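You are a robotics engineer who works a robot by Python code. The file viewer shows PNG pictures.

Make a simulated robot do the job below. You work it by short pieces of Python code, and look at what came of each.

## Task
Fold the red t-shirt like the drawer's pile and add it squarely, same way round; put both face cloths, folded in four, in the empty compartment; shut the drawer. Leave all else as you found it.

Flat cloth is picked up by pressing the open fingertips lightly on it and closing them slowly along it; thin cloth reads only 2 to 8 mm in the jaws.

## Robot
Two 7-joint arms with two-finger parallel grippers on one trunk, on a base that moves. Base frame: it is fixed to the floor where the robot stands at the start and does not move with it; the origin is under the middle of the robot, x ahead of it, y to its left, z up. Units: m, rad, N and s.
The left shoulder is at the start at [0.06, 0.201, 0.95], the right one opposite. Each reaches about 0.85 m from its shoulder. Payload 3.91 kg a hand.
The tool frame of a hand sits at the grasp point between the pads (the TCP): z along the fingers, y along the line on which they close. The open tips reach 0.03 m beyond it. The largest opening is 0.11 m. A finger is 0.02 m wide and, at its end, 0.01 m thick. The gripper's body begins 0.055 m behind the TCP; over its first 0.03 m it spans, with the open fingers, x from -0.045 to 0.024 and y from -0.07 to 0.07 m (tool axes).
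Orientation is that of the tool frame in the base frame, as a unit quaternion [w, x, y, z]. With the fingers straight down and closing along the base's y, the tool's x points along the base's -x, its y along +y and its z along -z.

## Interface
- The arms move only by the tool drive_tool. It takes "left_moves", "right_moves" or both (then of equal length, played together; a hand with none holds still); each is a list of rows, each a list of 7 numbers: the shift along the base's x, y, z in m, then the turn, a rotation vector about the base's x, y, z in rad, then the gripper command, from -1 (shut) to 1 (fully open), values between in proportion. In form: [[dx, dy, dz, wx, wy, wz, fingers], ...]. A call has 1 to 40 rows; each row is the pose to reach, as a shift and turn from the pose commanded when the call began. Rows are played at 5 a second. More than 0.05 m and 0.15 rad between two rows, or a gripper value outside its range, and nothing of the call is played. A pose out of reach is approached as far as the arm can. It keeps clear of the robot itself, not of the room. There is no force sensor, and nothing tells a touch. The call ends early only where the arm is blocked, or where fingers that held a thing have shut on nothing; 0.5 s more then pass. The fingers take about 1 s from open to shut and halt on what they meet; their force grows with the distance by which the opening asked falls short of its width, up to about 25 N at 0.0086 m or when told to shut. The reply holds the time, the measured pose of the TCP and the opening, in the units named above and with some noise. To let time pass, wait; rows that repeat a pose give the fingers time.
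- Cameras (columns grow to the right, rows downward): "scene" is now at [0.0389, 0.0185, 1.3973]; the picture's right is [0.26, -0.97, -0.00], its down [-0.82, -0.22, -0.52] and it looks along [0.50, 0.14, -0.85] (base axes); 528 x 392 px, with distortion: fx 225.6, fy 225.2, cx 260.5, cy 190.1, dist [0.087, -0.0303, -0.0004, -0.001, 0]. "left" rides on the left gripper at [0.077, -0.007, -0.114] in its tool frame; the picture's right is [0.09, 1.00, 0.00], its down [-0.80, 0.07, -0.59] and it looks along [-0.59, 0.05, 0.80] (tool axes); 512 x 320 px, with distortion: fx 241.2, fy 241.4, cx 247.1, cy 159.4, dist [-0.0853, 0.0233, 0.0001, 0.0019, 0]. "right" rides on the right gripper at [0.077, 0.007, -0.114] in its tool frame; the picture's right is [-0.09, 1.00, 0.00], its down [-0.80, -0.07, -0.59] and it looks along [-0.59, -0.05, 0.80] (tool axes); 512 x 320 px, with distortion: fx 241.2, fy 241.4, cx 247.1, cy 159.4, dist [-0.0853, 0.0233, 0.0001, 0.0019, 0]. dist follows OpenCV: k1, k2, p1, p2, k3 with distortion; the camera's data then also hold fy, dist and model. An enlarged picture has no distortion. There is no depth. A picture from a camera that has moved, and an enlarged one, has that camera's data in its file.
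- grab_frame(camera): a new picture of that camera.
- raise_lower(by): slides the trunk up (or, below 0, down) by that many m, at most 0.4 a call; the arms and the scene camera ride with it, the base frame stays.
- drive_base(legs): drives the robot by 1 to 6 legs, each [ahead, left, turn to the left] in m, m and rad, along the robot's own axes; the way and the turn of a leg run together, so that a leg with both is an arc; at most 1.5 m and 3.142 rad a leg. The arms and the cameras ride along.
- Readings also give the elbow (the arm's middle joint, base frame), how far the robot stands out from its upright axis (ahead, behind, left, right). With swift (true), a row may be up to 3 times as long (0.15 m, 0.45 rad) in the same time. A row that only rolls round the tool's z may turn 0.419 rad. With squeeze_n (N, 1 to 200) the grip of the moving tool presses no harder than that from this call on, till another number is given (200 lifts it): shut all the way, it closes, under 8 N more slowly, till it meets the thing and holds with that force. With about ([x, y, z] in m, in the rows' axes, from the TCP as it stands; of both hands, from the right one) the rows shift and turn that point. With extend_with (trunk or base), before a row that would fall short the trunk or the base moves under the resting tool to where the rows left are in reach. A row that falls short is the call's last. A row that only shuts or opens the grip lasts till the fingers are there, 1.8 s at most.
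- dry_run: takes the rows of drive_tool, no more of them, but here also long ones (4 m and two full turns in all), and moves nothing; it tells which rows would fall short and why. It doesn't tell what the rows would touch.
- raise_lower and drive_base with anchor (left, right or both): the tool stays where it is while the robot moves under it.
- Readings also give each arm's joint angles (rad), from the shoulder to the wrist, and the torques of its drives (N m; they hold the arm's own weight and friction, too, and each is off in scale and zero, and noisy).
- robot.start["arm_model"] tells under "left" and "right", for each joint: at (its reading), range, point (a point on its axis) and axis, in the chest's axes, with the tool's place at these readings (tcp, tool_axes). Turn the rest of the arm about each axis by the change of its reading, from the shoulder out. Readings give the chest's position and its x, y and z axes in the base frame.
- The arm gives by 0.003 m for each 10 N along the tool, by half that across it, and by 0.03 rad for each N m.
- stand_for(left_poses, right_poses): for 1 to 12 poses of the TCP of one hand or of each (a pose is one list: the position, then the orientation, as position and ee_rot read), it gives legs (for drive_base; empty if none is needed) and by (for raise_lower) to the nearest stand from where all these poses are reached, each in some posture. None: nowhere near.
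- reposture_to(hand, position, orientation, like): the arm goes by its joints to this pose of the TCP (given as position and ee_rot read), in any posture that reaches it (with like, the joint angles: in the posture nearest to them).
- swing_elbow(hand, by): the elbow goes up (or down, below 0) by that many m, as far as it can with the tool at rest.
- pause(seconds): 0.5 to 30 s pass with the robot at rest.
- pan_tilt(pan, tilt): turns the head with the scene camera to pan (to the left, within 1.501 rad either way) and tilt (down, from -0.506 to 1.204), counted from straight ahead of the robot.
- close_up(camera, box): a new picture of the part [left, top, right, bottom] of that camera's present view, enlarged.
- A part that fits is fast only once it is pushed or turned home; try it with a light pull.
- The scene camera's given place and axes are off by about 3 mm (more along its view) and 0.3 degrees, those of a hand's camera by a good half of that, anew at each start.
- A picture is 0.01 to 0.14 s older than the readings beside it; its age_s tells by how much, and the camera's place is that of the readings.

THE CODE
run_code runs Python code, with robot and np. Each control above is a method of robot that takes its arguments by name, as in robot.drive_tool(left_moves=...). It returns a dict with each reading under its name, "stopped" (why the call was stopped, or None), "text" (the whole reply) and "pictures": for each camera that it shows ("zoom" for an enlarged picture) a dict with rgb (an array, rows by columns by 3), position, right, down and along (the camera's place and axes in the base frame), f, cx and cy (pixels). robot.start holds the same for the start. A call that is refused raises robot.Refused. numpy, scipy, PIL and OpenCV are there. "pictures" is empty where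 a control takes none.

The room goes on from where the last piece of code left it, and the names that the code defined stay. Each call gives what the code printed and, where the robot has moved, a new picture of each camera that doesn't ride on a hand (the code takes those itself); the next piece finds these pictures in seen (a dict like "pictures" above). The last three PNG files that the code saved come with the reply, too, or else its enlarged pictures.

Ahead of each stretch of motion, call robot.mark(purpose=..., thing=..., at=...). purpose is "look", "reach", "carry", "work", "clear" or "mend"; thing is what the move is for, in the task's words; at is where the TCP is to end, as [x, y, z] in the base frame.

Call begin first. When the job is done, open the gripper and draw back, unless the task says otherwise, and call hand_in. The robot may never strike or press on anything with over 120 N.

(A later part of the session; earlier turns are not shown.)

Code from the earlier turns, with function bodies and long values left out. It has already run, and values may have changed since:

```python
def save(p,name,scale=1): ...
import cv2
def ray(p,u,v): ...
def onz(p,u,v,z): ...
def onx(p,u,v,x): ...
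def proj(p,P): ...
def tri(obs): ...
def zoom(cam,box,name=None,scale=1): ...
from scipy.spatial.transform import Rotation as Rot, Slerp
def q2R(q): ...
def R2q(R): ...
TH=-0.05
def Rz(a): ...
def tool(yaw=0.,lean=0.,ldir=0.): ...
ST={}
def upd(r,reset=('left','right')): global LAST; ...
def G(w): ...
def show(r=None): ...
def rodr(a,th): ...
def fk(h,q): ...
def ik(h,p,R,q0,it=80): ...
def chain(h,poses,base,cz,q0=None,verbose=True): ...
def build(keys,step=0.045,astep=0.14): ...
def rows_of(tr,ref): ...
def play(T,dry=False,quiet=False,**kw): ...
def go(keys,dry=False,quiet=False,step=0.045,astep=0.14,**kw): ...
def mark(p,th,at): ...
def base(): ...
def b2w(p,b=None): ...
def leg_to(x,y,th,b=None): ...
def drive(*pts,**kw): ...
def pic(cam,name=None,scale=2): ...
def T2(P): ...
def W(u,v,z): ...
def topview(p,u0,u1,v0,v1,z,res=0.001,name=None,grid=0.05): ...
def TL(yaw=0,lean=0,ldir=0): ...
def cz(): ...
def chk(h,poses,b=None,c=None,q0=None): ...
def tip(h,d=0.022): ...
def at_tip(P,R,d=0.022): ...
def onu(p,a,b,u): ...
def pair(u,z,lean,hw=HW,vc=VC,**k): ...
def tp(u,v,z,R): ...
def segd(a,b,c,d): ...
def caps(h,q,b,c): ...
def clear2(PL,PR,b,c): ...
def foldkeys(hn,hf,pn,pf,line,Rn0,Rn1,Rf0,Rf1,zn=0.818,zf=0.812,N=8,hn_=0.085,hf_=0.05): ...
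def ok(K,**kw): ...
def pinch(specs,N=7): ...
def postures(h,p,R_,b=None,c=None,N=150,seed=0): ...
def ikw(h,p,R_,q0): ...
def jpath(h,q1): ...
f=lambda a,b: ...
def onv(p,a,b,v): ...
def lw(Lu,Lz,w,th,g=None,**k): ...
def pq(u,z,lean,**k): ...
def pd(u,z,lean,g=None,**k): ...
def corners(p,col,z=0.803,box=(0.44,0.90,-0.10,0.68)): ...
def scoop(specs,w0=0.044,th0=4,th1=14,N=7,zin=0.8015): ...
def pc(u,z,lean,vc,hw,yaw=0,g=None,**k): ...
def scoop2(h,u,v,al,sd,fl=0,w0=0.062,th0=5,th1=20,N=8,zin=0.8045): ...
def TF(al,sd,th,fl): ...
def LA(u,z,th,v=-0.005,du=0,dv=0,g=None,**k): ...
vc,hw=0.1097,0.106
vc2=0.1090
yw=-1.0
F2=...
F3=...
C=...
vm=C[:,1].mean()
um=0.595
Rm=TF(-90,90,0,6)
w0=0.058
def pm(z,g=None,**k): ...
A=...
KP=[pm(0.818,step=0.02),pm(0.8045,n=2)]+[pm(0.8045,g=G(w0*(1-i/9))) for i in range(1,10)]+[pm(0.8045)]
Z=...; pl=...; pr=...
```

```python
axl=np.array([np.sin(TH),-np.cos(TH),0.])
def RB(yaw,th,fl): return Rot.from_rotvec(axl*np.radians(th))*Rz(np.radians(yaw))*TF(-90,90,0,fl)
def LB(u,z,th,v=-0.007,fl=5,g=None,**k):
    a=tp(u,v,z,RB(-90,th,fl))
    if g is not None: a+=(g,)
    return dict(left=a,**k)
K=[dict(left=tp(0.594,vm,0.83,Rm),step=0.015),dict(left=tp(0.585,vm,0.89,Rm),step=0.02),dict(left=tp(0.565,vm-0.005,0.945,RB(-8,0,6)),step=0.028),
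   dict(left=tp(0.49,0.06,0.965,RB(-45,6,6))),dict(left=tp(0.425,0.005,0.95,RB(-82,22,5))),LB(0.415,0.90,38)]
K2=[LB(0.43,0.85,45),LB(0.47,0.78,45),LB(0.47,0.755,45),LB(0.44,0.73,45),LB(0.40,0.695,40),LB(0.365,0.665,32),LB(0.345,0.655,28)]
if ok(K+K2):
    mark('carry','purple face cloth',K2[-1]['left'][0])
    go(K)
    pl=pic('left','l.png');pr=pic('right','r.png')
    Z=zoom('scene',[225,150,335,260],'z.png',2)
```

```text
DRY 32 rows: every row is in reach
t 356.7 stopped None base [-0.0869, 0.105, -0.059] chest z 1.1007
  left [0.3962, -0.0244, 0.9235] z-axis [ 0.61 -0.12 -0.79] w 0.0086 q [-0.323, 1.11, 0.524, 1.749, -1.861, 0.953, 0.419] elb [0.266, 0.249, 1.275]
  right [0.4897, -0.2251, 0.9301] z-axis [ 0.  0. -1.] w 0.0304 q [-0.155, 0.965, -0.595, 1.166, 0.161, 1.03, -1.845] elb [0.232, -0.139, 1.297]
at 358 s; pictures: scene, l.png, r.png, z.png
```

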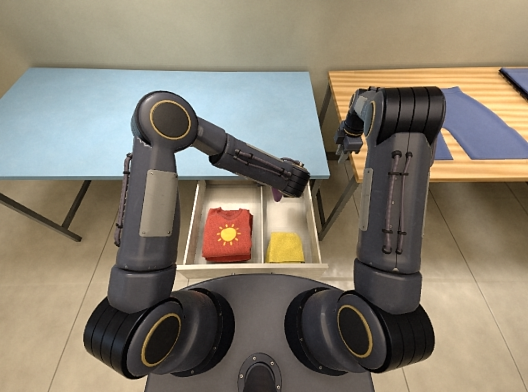

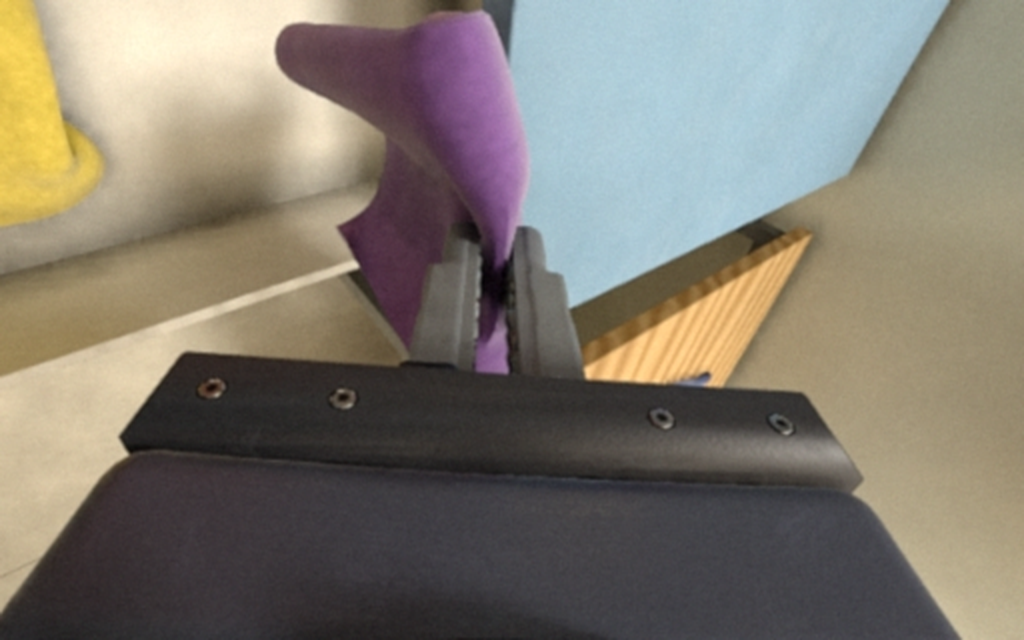

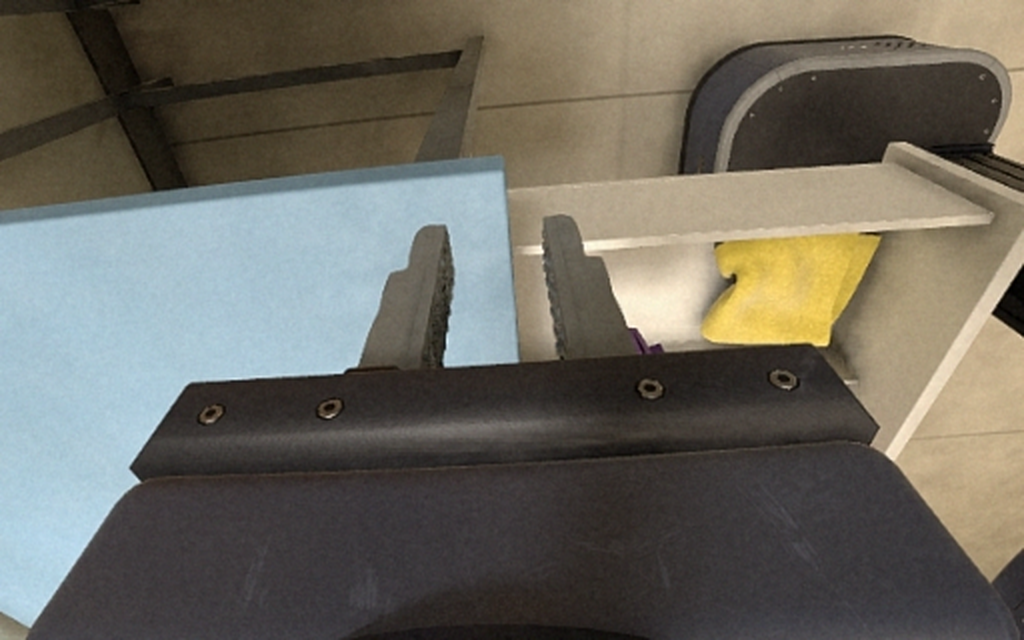

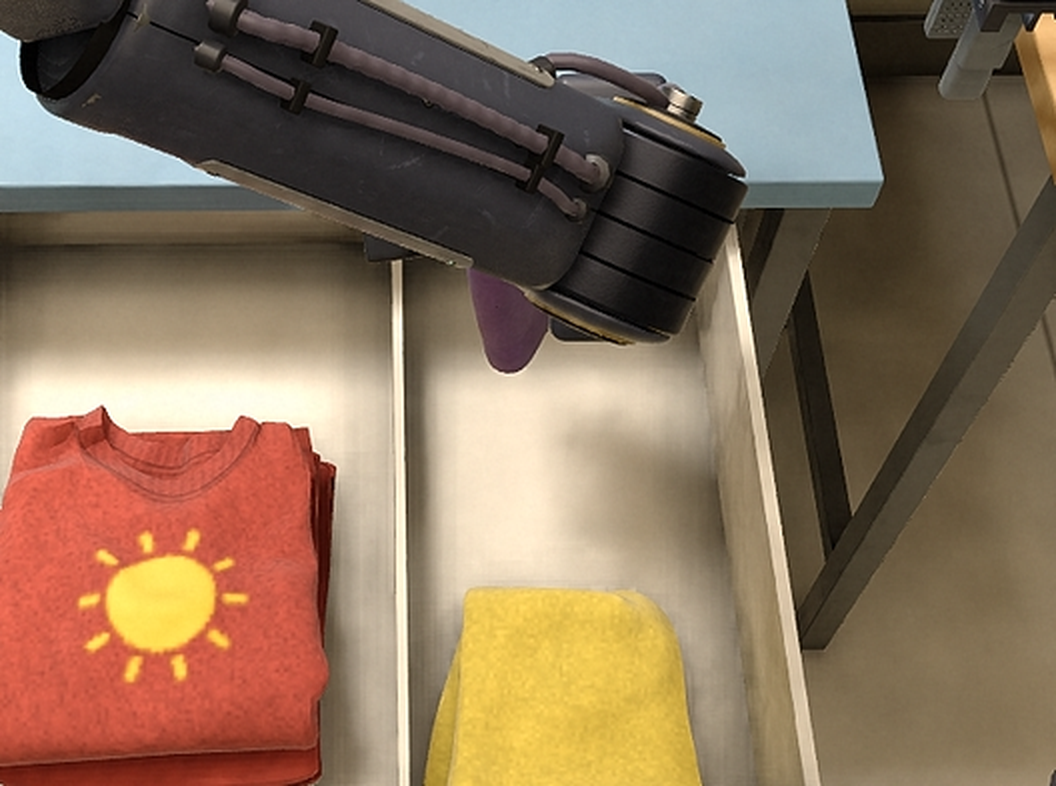

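```python
X,e=tri([(Z,510/2,368/2),(pl,280/2,50/2)]);print('near tube end',T2(X),e)
Zr=zoom('right',[290,140,370,190],'zr.png',2)
Zl=zoom('left',[120,0,300,190],'zl.png',2)
for a in [(632,329),(660,346)]:
    X,e=tri([(pr,a[0]/2,a[1]/2),(pl,340/2,228/2)]);print('corner',T2(X),e)
print(T2(tip('left',0.03)))
for px in [(487,14),(440,14),(528,170),(385,140)]:
    o,d=ray(pl,px[0]/2,px[1]/2);print(px,[T2(o+d*s).round(3) for s in (0.14,0.18,0.22,0.26)])
```

```text
near tube end [0.394  0.0299 0.7693] [0.0016, 0.0016]
corner [ 0.4119 -0.0621  0.775 ] [0.0027, 0.0027]
corner [ 0.4009 -0.0547  0.7903] [0.0033, 0.0033]
[ 0.415 -0.007  0.9  ]
(487, 14) [array([0.411, 0.062, 0.895]), array([0.435, 0.056, 0.863]), array([0.459, 0.05 , 0.832]), array([0.483, 0.044, 0.8  ])]
(440, 14) [array([0.401, 0.061, 0.888]), array([0.423, 0.055, 0.855]), array([0.444, 0.048, 0.821]), array([0.465, 0.042, 0.788])]
(528, 170) [array([0.416, 0.026, 0.912]), array([0.441, 0.01 , 0.886]), array([ 0.466, -0.007,  0.859]), array([ 0.492, -0.023,  0.833])]
(385, 140) [array([0.385, 0.031, 0.888]), array([0.401, 0.016, 0.854]), array([0.418, 0.002, 0.821]), array([ 0.434, -0.013,  0.788])]
at 358 s; pictures: zr.png, zl.png
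```

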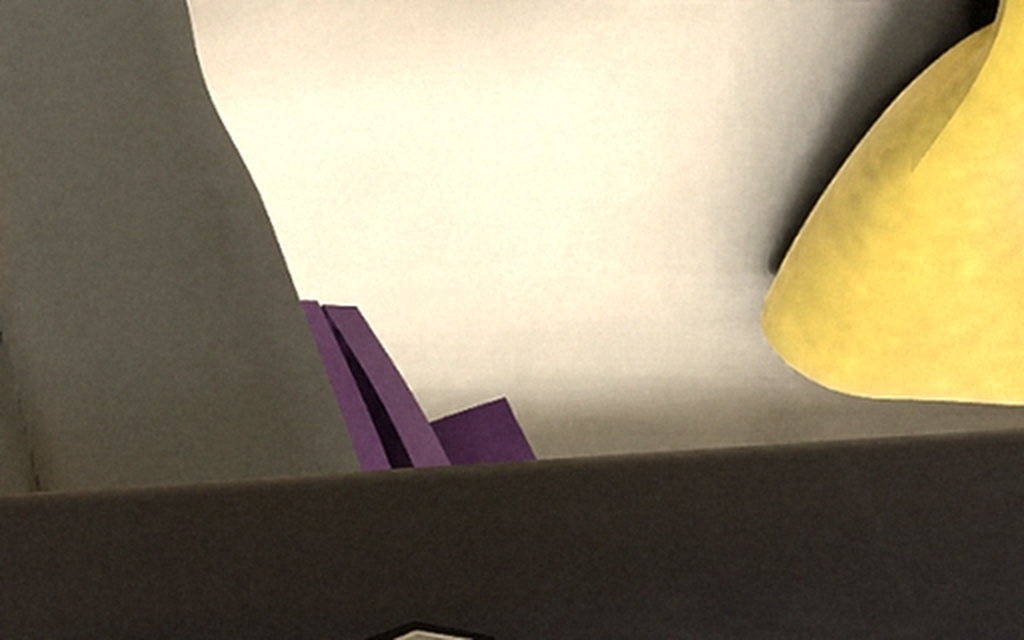

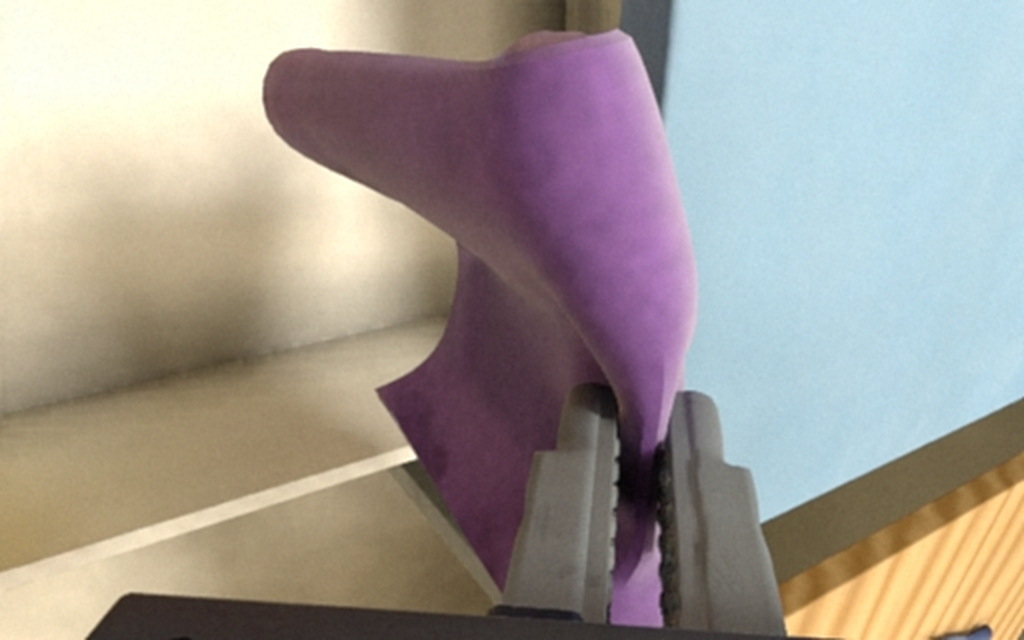

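```python
vb=-0.012
K=[LB(0.43,0.84,48,vb,2,step=0.035),LB(0.45,0.80,52,vb,0,step=0.025),LB(0.474,0.778,52,vb,0,step=0.017),LB(0.466,0.764,52,vb,0,step=0.01),LB(0.432,0.749,51,vb,0,step=0.013),LB(0.40,0.729,48,vb,0,step=0.014),LB(0.372,0.702,42,vb,0,step=0.014)]
if ok(K):
    go(K)
    pl=pic('left','l.png');pr=pic('right','r.png')
    Z=zoom('scene',[235,160,335,260],'z.png',2)
```

```text
DRY 17 rows: every row is in reach
t 361.5 stopped None base [-0.0869, 0.105, -0.059] chest z 1.1006
  left [0.3499, -0.0293, 0.724] z-axis [ 0.67 -0.03 -0.74] w 0.0086 q [-0.401, 1.642, 0.337, 1.588, -2.271, 1.11, 0.873] elb [0.284, 0.155, 1.124]
  right [0.4897, -0.2253, 0.93] z-axis [ 0.  0. -1.] w 0.0304 q [-0.155, 0.965, -0.595, 1.166, 0.161, 1.03, -1.845] elb [0.232, -0.139, 1.296]
at 362 s; pictures: scene, l.png, r.png, z.png
```

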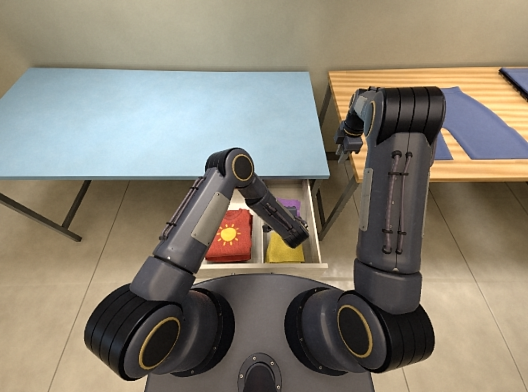

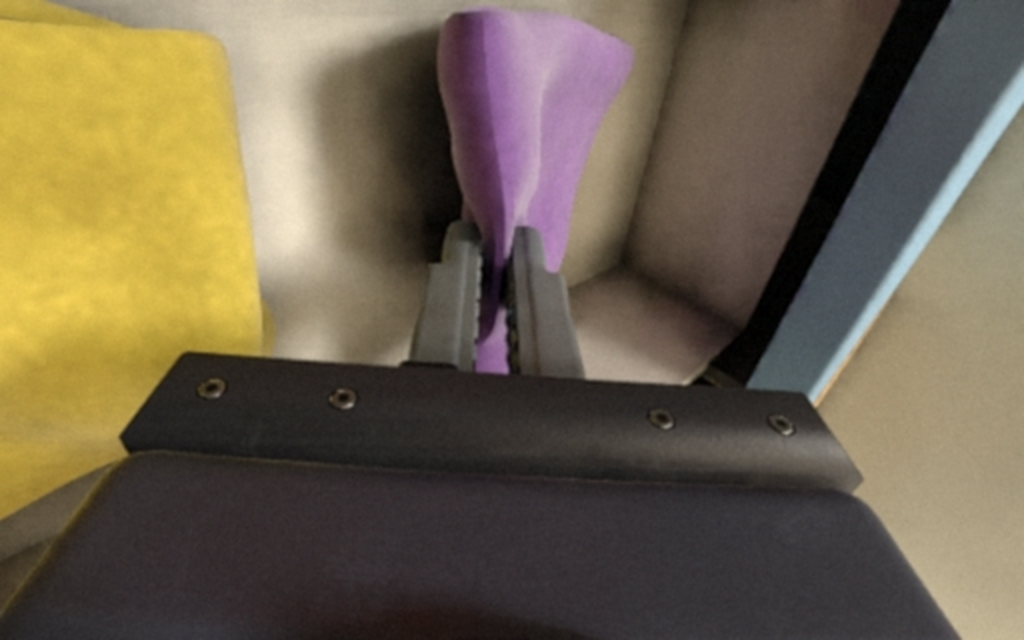

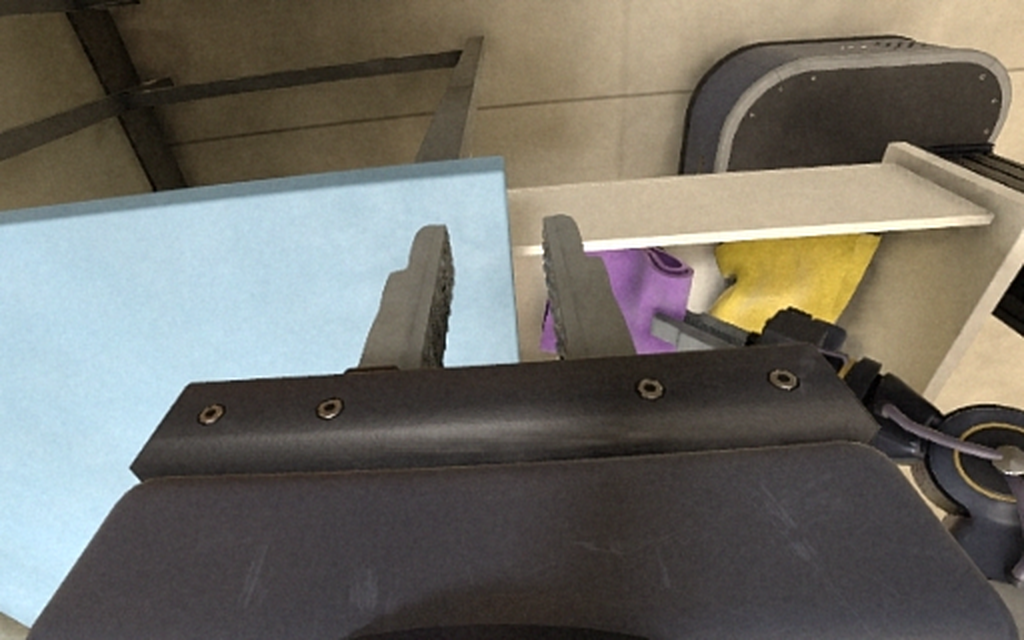

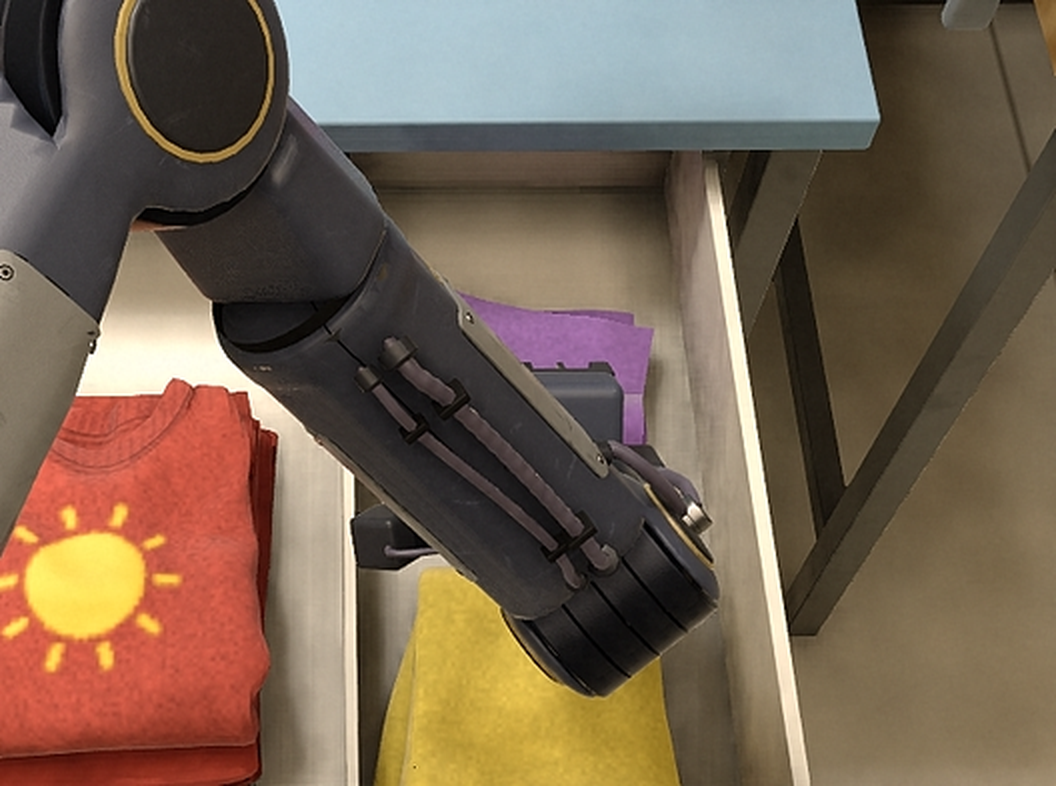

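```python
K=[LB(0.352,0.678,35,vb,0,step=0.014),LB(0.341,0.660,28,vb,0,step=0.011)]
if ok(K):
    go(K)
    pl=pic('left','l.png')
    Zr=zoom('right',[250,105,400,195],'zr.png',2)
    Z=zoom('scene',[245,175,325,255],'z.png',2)
```

```text
DRY 4 rows: every row is in reach
t 362.9 stopped None base [-0.0869, 0.105, -0.059] chest z 1.1007
  left [0.326, -0.0288, 0.6867] z-axis [ 0.47 -0.03 -0.88] w 0.0085 q [-0.342, 1.676, 0.372, 1.525, -2.096, 0.941, 0.689] elb [0.291, 0.169, 1.106]
  right [0.4896, -0.2253, 0.9301] z-axis [ 0.  0. -1.] w 0.0304 q [-0.155, 0.965, -0.595, 1.166, 0.161, 1.03, -1.845] elb [0.232, -0.139, 1.297]
at 363 s; pictures: scene, l.png, zr.png, z.png
```

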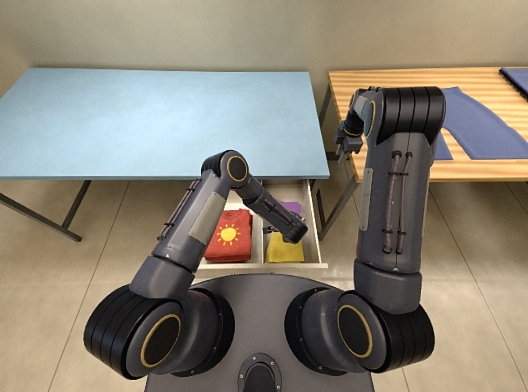

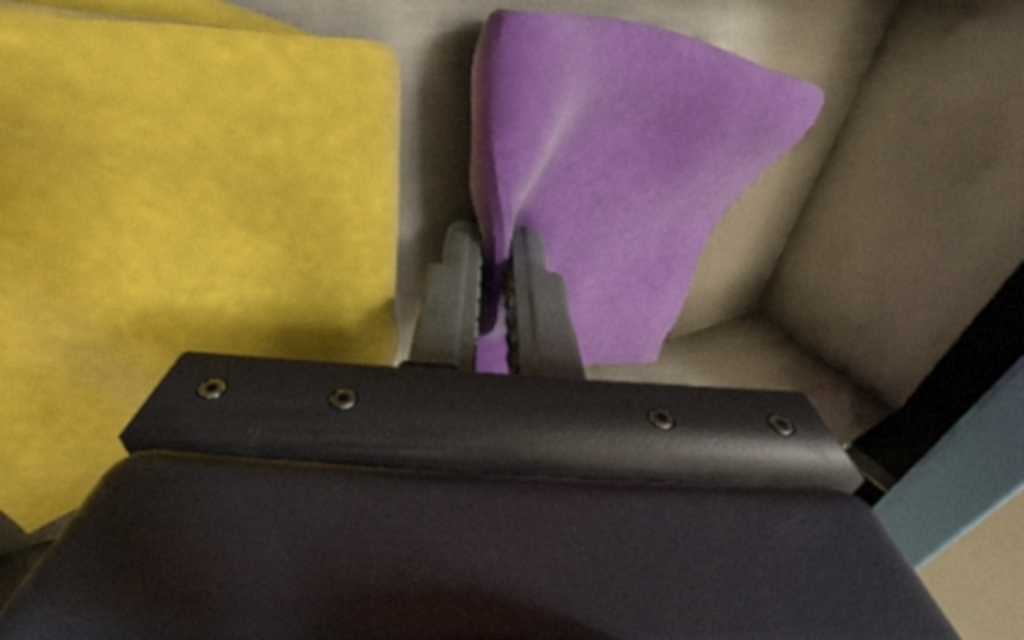

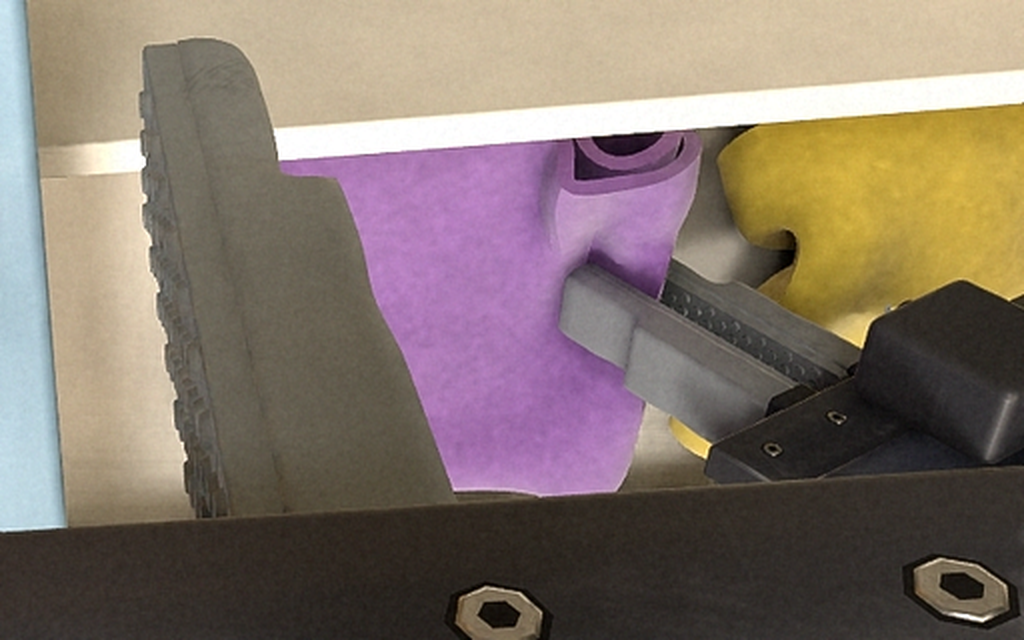

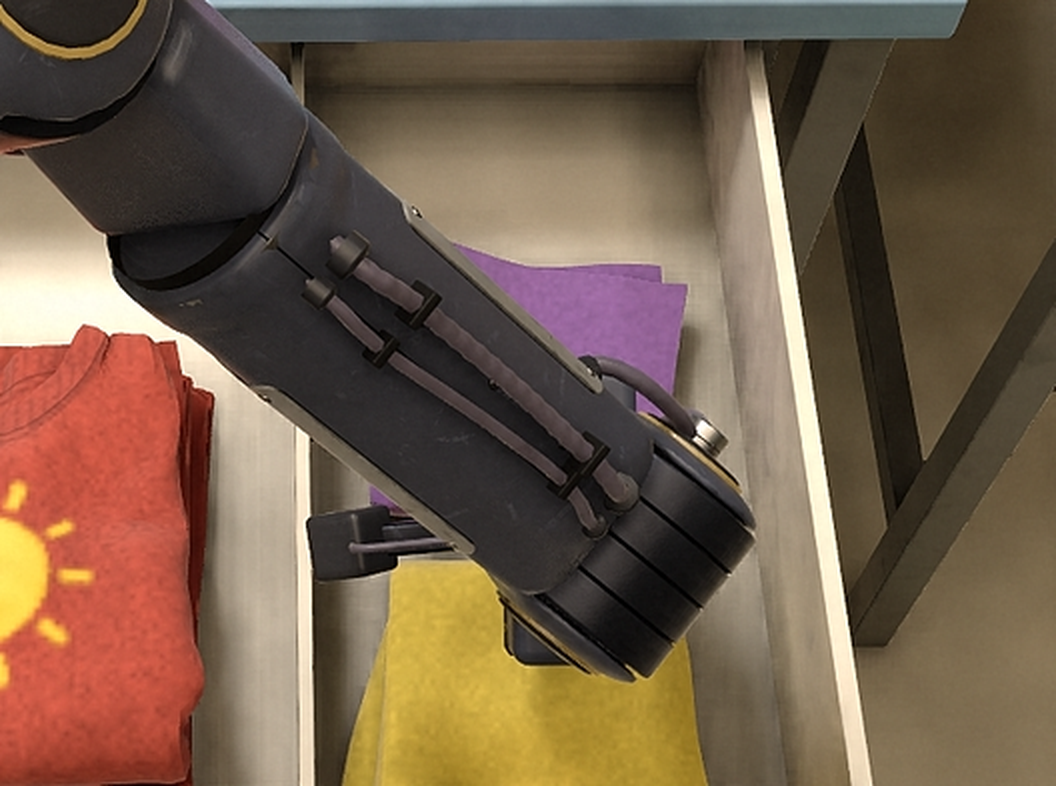

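```python
K=[LB(0.339,0.659,26,vb,0,g=G(0.024),n=3),LB(0.328,0.675,22,vb,0,g=G(0.03),step=0.01),LB(0.322,0.705,16,vb,0,step=0.018),LB(0.34,0.80,4,vb+0.01,0,g=G(0.04),step=0.04)]
if ok(K):
    mark('clear','purple face cloth',K[-1]['left'][0])
    go(K)
    pl=pic('left','l.png')
    Zr=zoom('right',[250,105,450,195],'zr.png',2)
    Z=zoom('scene',[240,175,335,270],'z.png',2)
```

```text
DRY 10 rows: every row is in reach
t 366.1 stopped None base [-0.0869, 0.105, -0.059] chest z 1.1009
  left [0.3371, -0.0185, 0.8297] z-axis [ 0.07 -0.01 -1.  ] w 0.0397 q [-0.162, 1.372, 0.695, 1.524, -1.351, 1.072, -0.063] elb [0.307, 0.259, 1.182]
  right [0.4897, -0.2251, 0.9301] z-axis [ 0.  0. -1.] w 0.0304 q [-0.155, 0.965, -0.595, 1.166, 0.161, 1.028, -1.845] elb [0.232, -0.139, 1.297]
at 366 s; pictures: scene, l.png, zr.png, z.png
```

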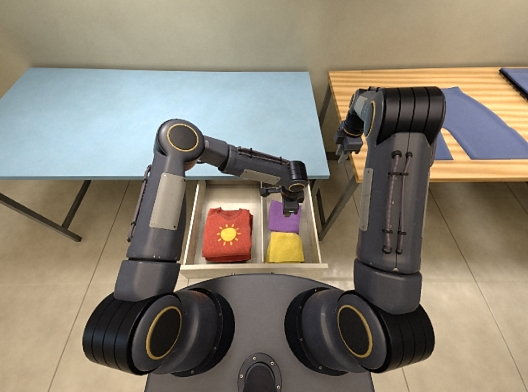

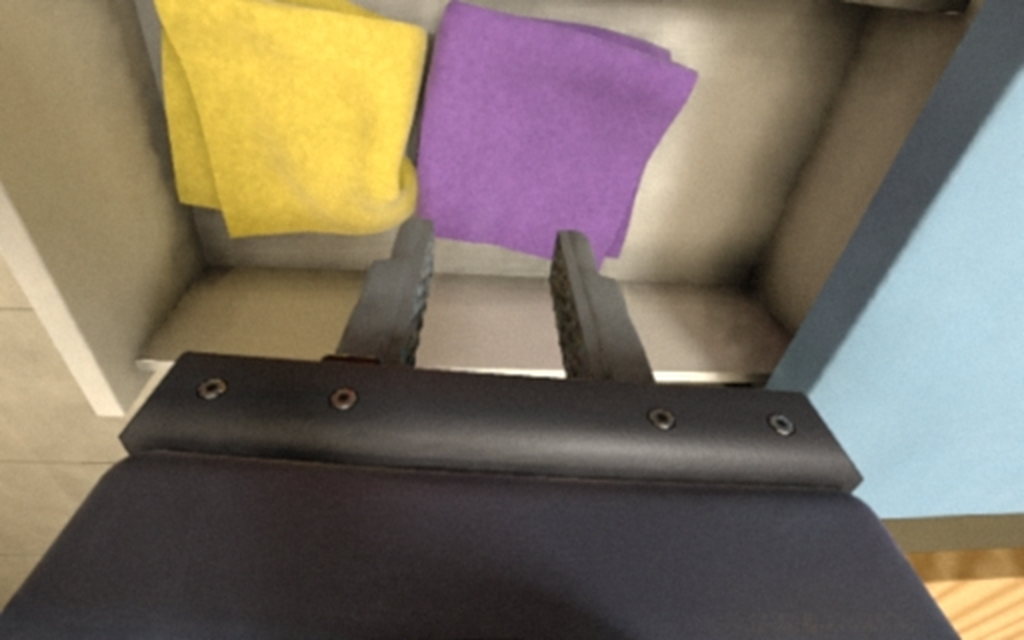

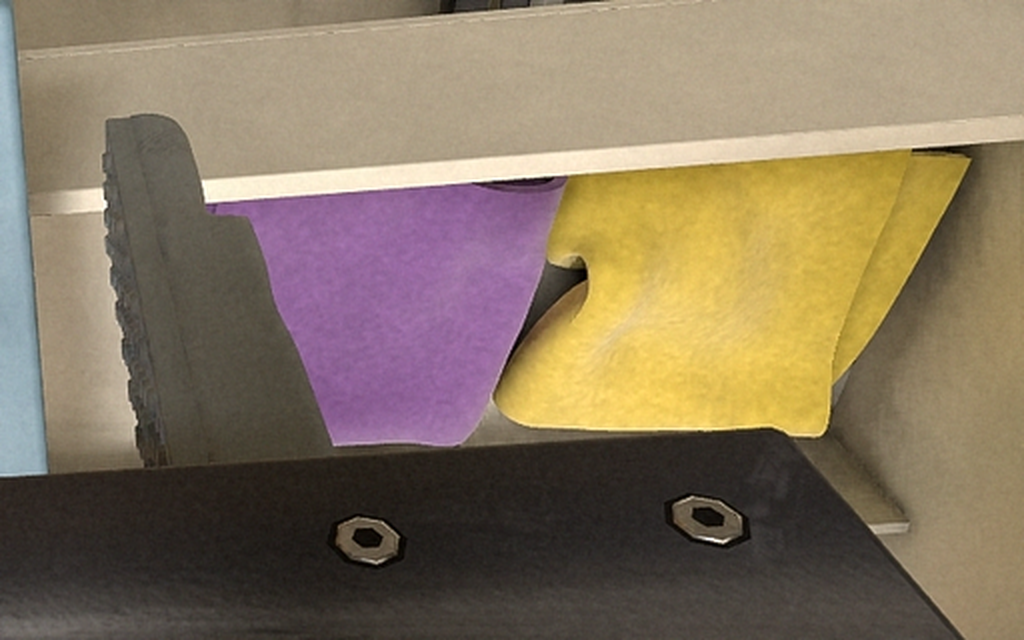

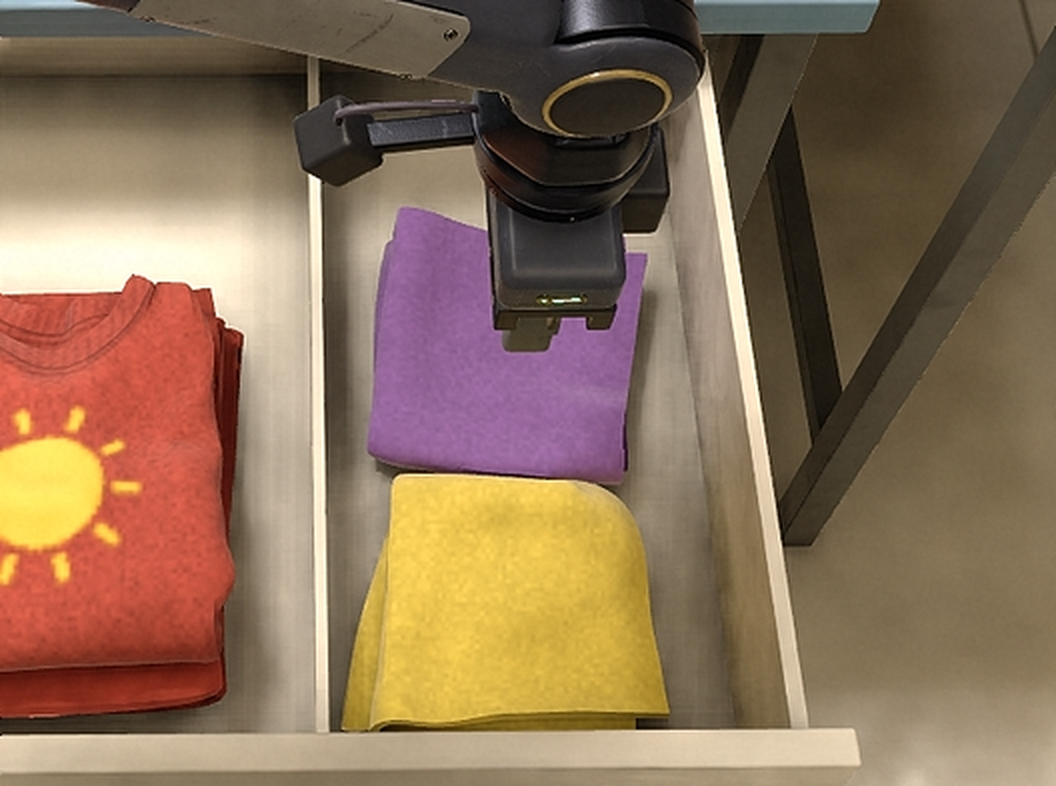

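```python
Zl=zoom('left',[70,0,230,130],'zl.png',2)
Zr2=zoom('right',[340,112,420,162],'zr.png',2)
Z2=zoom('scene',[265,222,310,268],'z.png',2)
X,e=tri([(Zr,585/2,260/2),(pl,395/2,197/2)]);print('notch',T2(X),e)
X,e=tri([(Zr,968/2,157/2),(pl,181/2,203/2)]);print('L3 corner',T2(X),e)
X,e=tri([(Z,668/2,714/2),(pl,230/2,237/2)]);print('L4 corner',T2(X),e)
X,e=tri([(Z,400/2,209/2),(pl,697/2,73/2)]);print('purple tube end',T2(X),e)
X,e=tri([(Z,370/2,452/2),(pl,452/2,2/2)]);print('purple spine',T2(X),e)
```

```text
notch [ 0.2954 -0.0365  0.6781] [0.0007, 0.0007]
L3 corner [ 0.1578 -0.0551  0.6574] [0.001, 0.001]
L4 corner [ 0.188  -0.071   0.6658] [0.002, 0.002]
purple tube end [0.4404 0.0468 0.7   ] [0.0023, 0.0023]
purple spine [0.3235 0.0637 0.6527] [0.002, 0.002]
at 366 s; pictures: zl.png, zr.png, z.png
```

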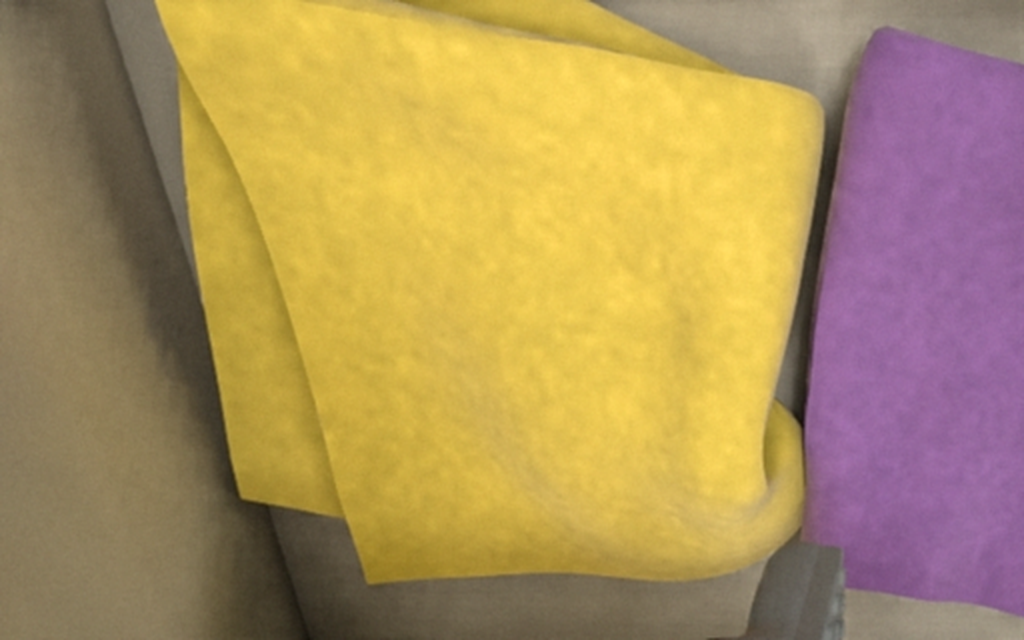

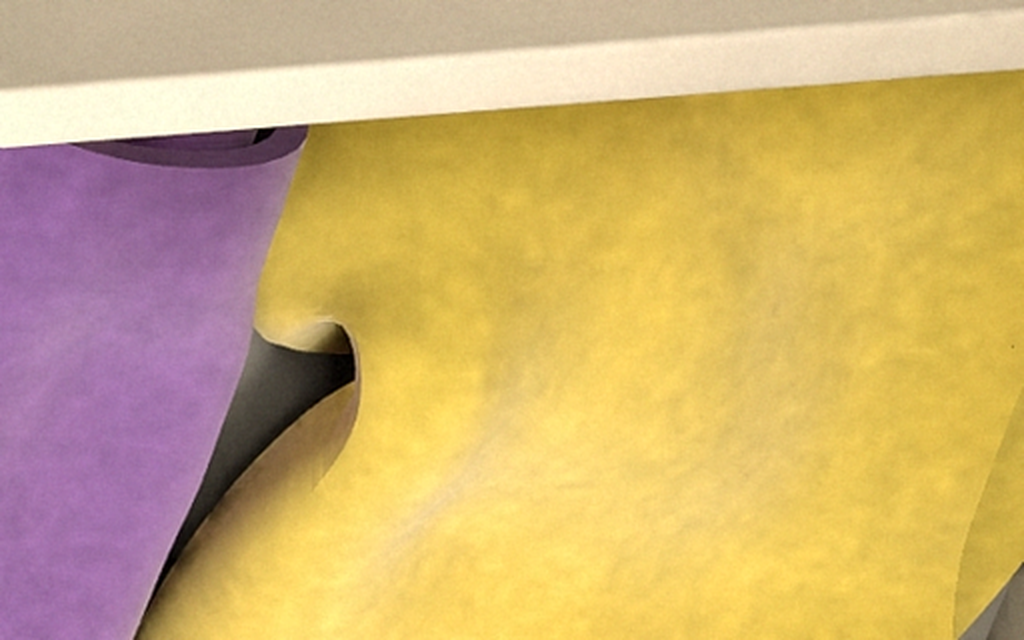

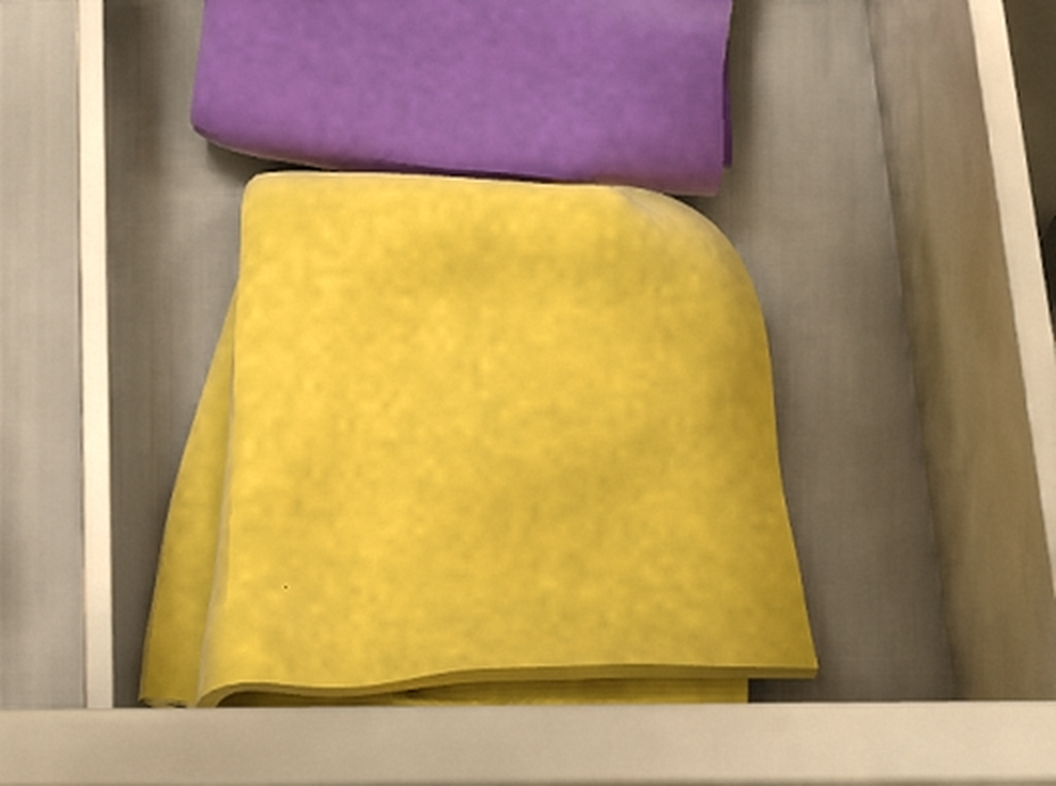

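```python
def hp(p,z,box,res):
    g=topview(p,*box,z,res=res,grid=0).astype(np.float32);g=g[...,0]+g[...,1]
    return cv2.GaussianBlur(g,(0,0),1.0)-cv2.GaussianBlur(g,(0,0),4)
def sweep(pa,pb,box,zs,res=0.0007,win=11,shifts=(0,)):
    best=None
    out=[]
    for z in zs:
        a=hp(pa,z,box,res);b0=hp(pb,z,box,res);cs=[]
        a=np.clip(a,-4,4);b0=np.clip(b0,-4,4)
        for sx in shifts:
            b=np.roll(b0,sx,axis=1)
            f=lambda x:cv2.GaussianBlur(x,(0,0),win)
            cs.append(f(a*b)/np.sqrt(f(a*a)*f(b*b)+1e-6))
        out.append(np.max(cs,0))
    out=np.array(out);return np.array(zs)[out.argmax(0)],out.max(0)
box=(0.15,0.33,-0.09,0.09);zs=np.arange(0.635,0.71,0.0015)
Hh,Cc=sweep(Zl,Zr,box,zs,shifts=(0,))
H2,C2=sweep(Zl,Z2,box,zs,shifts=(-6,-4,-2,0,2,4,6))
for nm,(Hh_,Cc_) in dict(lr=(Hh,Cc),ls=(H2,C2)).items():
    print(nm);print('      '+' '.join('%9.3f'%v for v in np.arange(0.05,-0.075,-0.02)))
    for u in np.arange(0.30,0.17,-0.02):
        i=int((box[1]-u)/0.0007)
        print('%.2f '%u+' '.join('%.3f/%.1f'%(Hh_[i,int((box[3]-v)/0.0007)],Cc_[i,int((box[3]-v)/0.0007)]) for v in np.arange(0.05,-0.075,-0.02)))
```

```text
lr
          0.050     0.030     0.010    -0.010    -0.030    -0.050    -0.070
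0.30 0.665/0.4 0.666/0.6 0.668/0.6 0.668/0.4 0.701/0.2 0.668/0.3 0.689/0.3
0.28 0.666/0.4 0.708/0.2 0.680/0.2 0.686/0.2 0.689/0.3 0.674/0.3 0.674/0.4
0.26 0.669/0.3 0.650/0.2 0.686/0.2 0.639/0.1 0.698/0.2 0.650/0.2 0.659/0.5
0.24 0.669/0.4 0.693/0.3 0.662/0.2 0.642/0.2 0.686/0.2 0.663/0.2 0.659/0.5
0.22 0.669/0.4 0.695/0.2 0.671/0.2 0.647/0.1 0.708/0.2 0.665/0.2 0.675/0.5
0.20 0.671/0.3 0.698/0.2 0.681/0.3 0.678/0.4 0.681/0.3 0.677/0.4 0.662/0.5
0.18 0.677/0.1 0.669/0.2 0.672/0.5 0.672/0.5 0.674/0.5 0.687/0.3 0.692/0.4
ls
          0.050     0.030     0.010    -0.010    -0.030    -0.050    -0.070
0.30 0.660/0.5 0.662/0.6 0.665/0.6 0.669/0.5 0.662/0.4 0.659/0.5 0.648/0.4
0.28 0.671/0.7 0.671/0.8 0.672/0.5 0.681/0.5 0.684/0.5 0.672/0.4 0.660/0.6
0.26 0.669/0.6 0.668/0.7 0.666/0.7 0.672/0.6 0.674/0.5 0.669/0.4 0.663/0.7
0.24 0.669/0.6 0.665/0.7 0.666/0.6 0.671/0.6 0.671/0.5 0.663/0.4 0.662/0.8
0.22 0.669/0.5 0.663/0.6 0.662/0.7 0.662/0.5 0.662/0.6 0.662/0.7 0.660/0.8
0.20 0.669/0.4 0.663/0.6 0.662/0.7 0.662/0.6 0.662/0.6 0.663/0.6 0.662/0.7
0.18 0.672/0.3 0.665/0.4 0.663/0.5 0.692/0.6 0.693/0.5 0.647/0.4 0.686/0.4
at 366 s; pictures: none, as the robot has not moved
```

```python
Zlp=zoom('left',[200,0,360,135],'zlp.png',2)
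Zp=zoom('scene',[265,195,310,238],'zp.png',2)
def hp(p,z,box,res):
    g=topview(p,*box,z,res=res,grid=0).astype(np.float32);g=g.sum(-1)*0.67
    return cv2.GaussianBlur(g,(0,0),1.0)-cv2.GaussianBlur(g,(0,0),4)
box=(0.29,0.49,-0.09,0.09)
H3,C3=sweep(Zlp,Zp,box,zs,shifts=(-6,-4,-2,0,2,4,6))
print('      '+' '.join('%9.3f'%v for v in np.arange(0.05,-0.075,-0.02)))
for u in np.arange(0.45,0.31,-0.02):
    i=int((box[1]-u)/0.0007)
    print('%.2f '%u+' '.join('%.3f/%.1f'%(H3[i,int((box[3]-v)/0.0007)],C3[i,int((box[3]-v)/0.0007)]) for v in np.arange(0.05,-0.075,-0.02)))
topview(pl,0.14,0.5,-0.11,0.09,0.662,0.0004,'tv.png')
```

```text
0.050     0.030     0.010    -0.010    -0.030    -0.050    -0.070
0.45 0.677/0.6 0.677/0.7 0.668/0.7 0.636/0.1 0.650/0.2 0.657/0.3 0.687/0.4
0.43 0.662/0.7 0.677/0.6 0.672/0.6 0.666/0.1 0.681/0.2 0.708/0.2 0.708/0.4
0.41 0.674/0.8 0.671/0.6 0.665/0.4 0.699/0.2 0.653/0.1 0.657/0.1 0.705/0.3
0.39 0.669/0.8 0.666/0.6 0.662/0.6 0.695/0.2 0.668/0.2 0.663/0.2 0.705/0.3
0.37 0.666/0.8 0.663/0.6 0.662/0.7 0.660/0.3 0.660/0.4 0.663/0.7 0.698/0.6
0.35 0.665/0.8 0.663/0.7 0.662/0.8 0.662/0.8 0.663/0.6 0.665/0.4 0.669/0.6
0.33 0.665/0.6 0.663/0.8 0.662/0.8 0.662/0.8 0.665/0.6 0.669/0.5 0.668/0.6
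0.31 0.705/0.3 0.662/0.7 0.663/0.7 0.665/0.6 0.665/0.6 0.659/0.4 0.696/0.2
at 366 s; pictures: zlp.png, zp.png, tv.png
```

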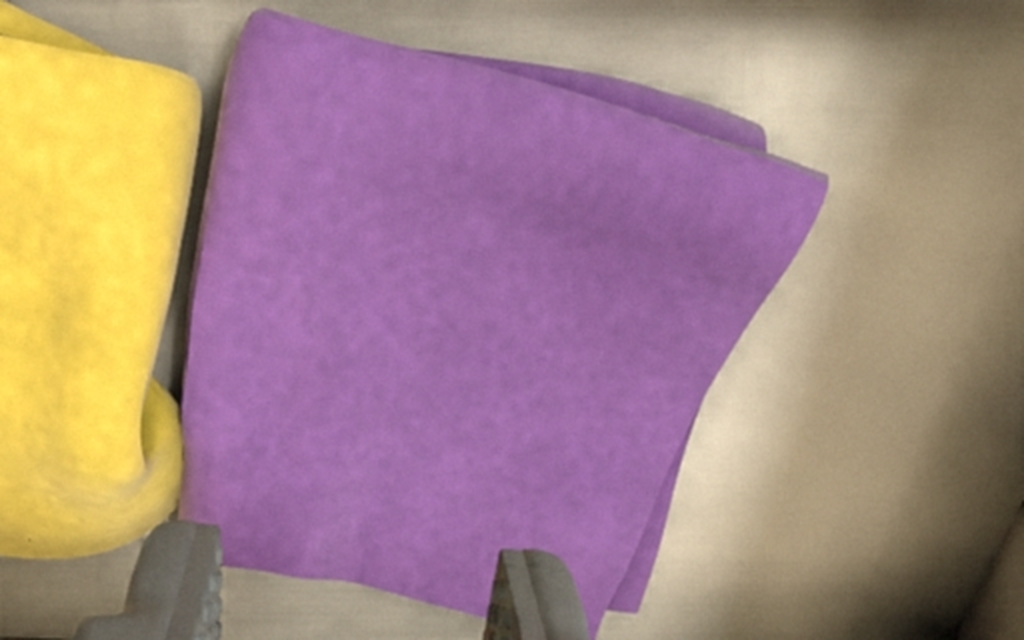

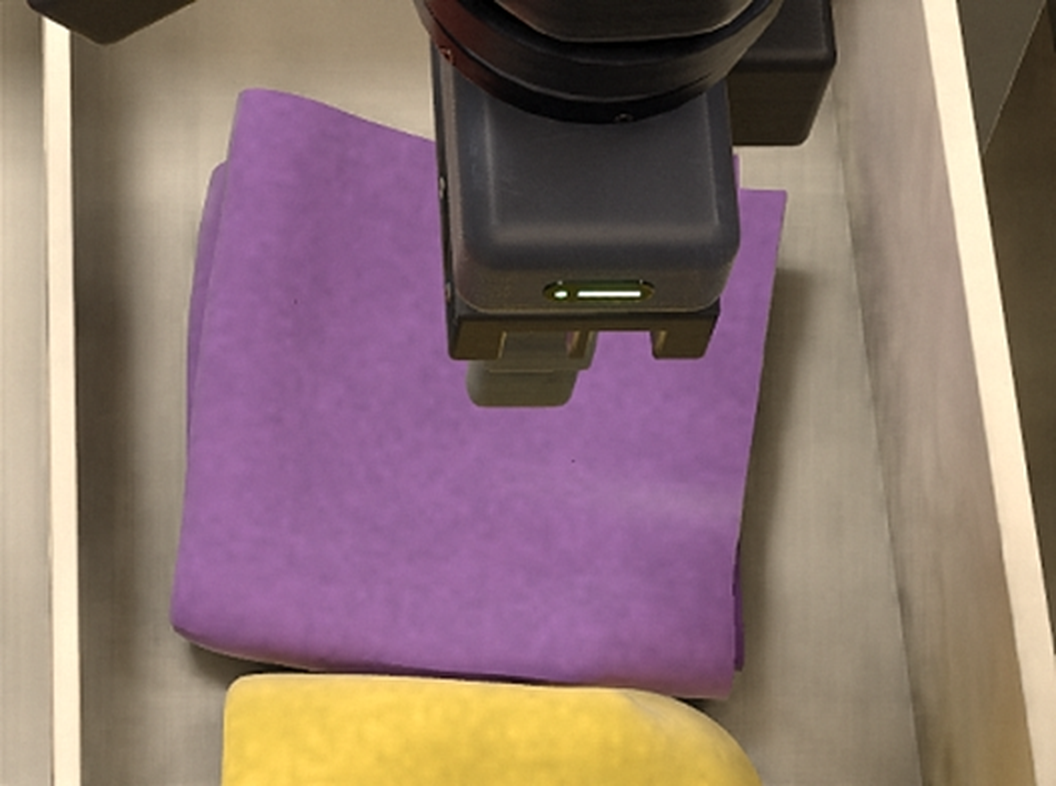

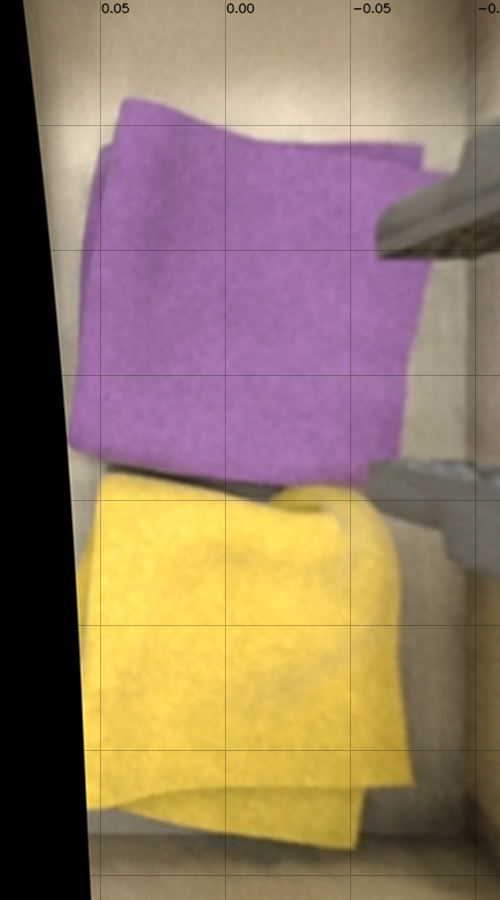

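```python
uq,vq,wq=0.252,-0.051,0.05
K=[LB(uq+0.02,0.73,0,vq+0.012,6,g=G(wq),step=0.035),LB(uq,0.685,0,vq,8,step=0.025),LB(uq,0.657,0,vq,8,step=0.012)]+[LB(uq,0.657,0,vq,8,g=G(wq*(1-i/7))) for i in range(1,8)]+[LB(uq,0.657,0,vq,8)]
L=[LB(uq,0.68,0,vq-0.002,8,step=0.012),LB(uq+0.003,0.712,0,vq,8,step=0.016)]
if ok(K+L):
    mark('mend','yellow face cloth',L[-1]['left'][0])
    go(K);print(ST['left'][2])
    if ST['left'][2]>0.002: go(L)
    pl=pic('left','l.png')
    Zr=zoom('right',[300,105,460,195],'zr.png',2)
    Z=zoom('scene',[255,205,325,275],'z.png',2)
```

```text
DRY 22 rows: every row is in reach
t 372.0 stopped None base [-0.0869, 0.105, -0.059] chest z 1.1007
  left [0.249, -0.0599, 0.6881] z-axis [-0.01 -0.14 -0.99] w 0.0125 q [-0.211, 1.688, 0.552, 1.501, -1.604, 0.752, 0.208] elb [0.305, 0.206, 1.088]
  right [0.4896, -0.2251, 0.9301] z-axis [ 0.  0. -1.] w 0.0304 q [-0.166, 0.97, -0.614, 1.164, 0.182, 1.031, -1.857] elb [0.233, -0.136, 1.296]
0.0125
t 373.3 stopped None base [-0.0869, 0.105, -0.059] chest z 1.1013
  left [0.2518, -0.0592, 0.7416] z-axis [-0.01 -0.14 -0.99] w 0.0118 q [-0.208, 1.573, 0.616, 1.588, -1.534, 0.819, 0.194] elb [0.308, 0.22, 1.125]
  right [0.4897, -0.2251, 0.9301] z-axis [ 0.  0. -1.] w 0.0304 q [-0.166, 0.97, -0.614, 1.166, 0.182, 1.03, -1.857] elb [0.233, -0.136, 1.296]
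at 373 s; pictures: scene, l.png, zr.png, z.png
```

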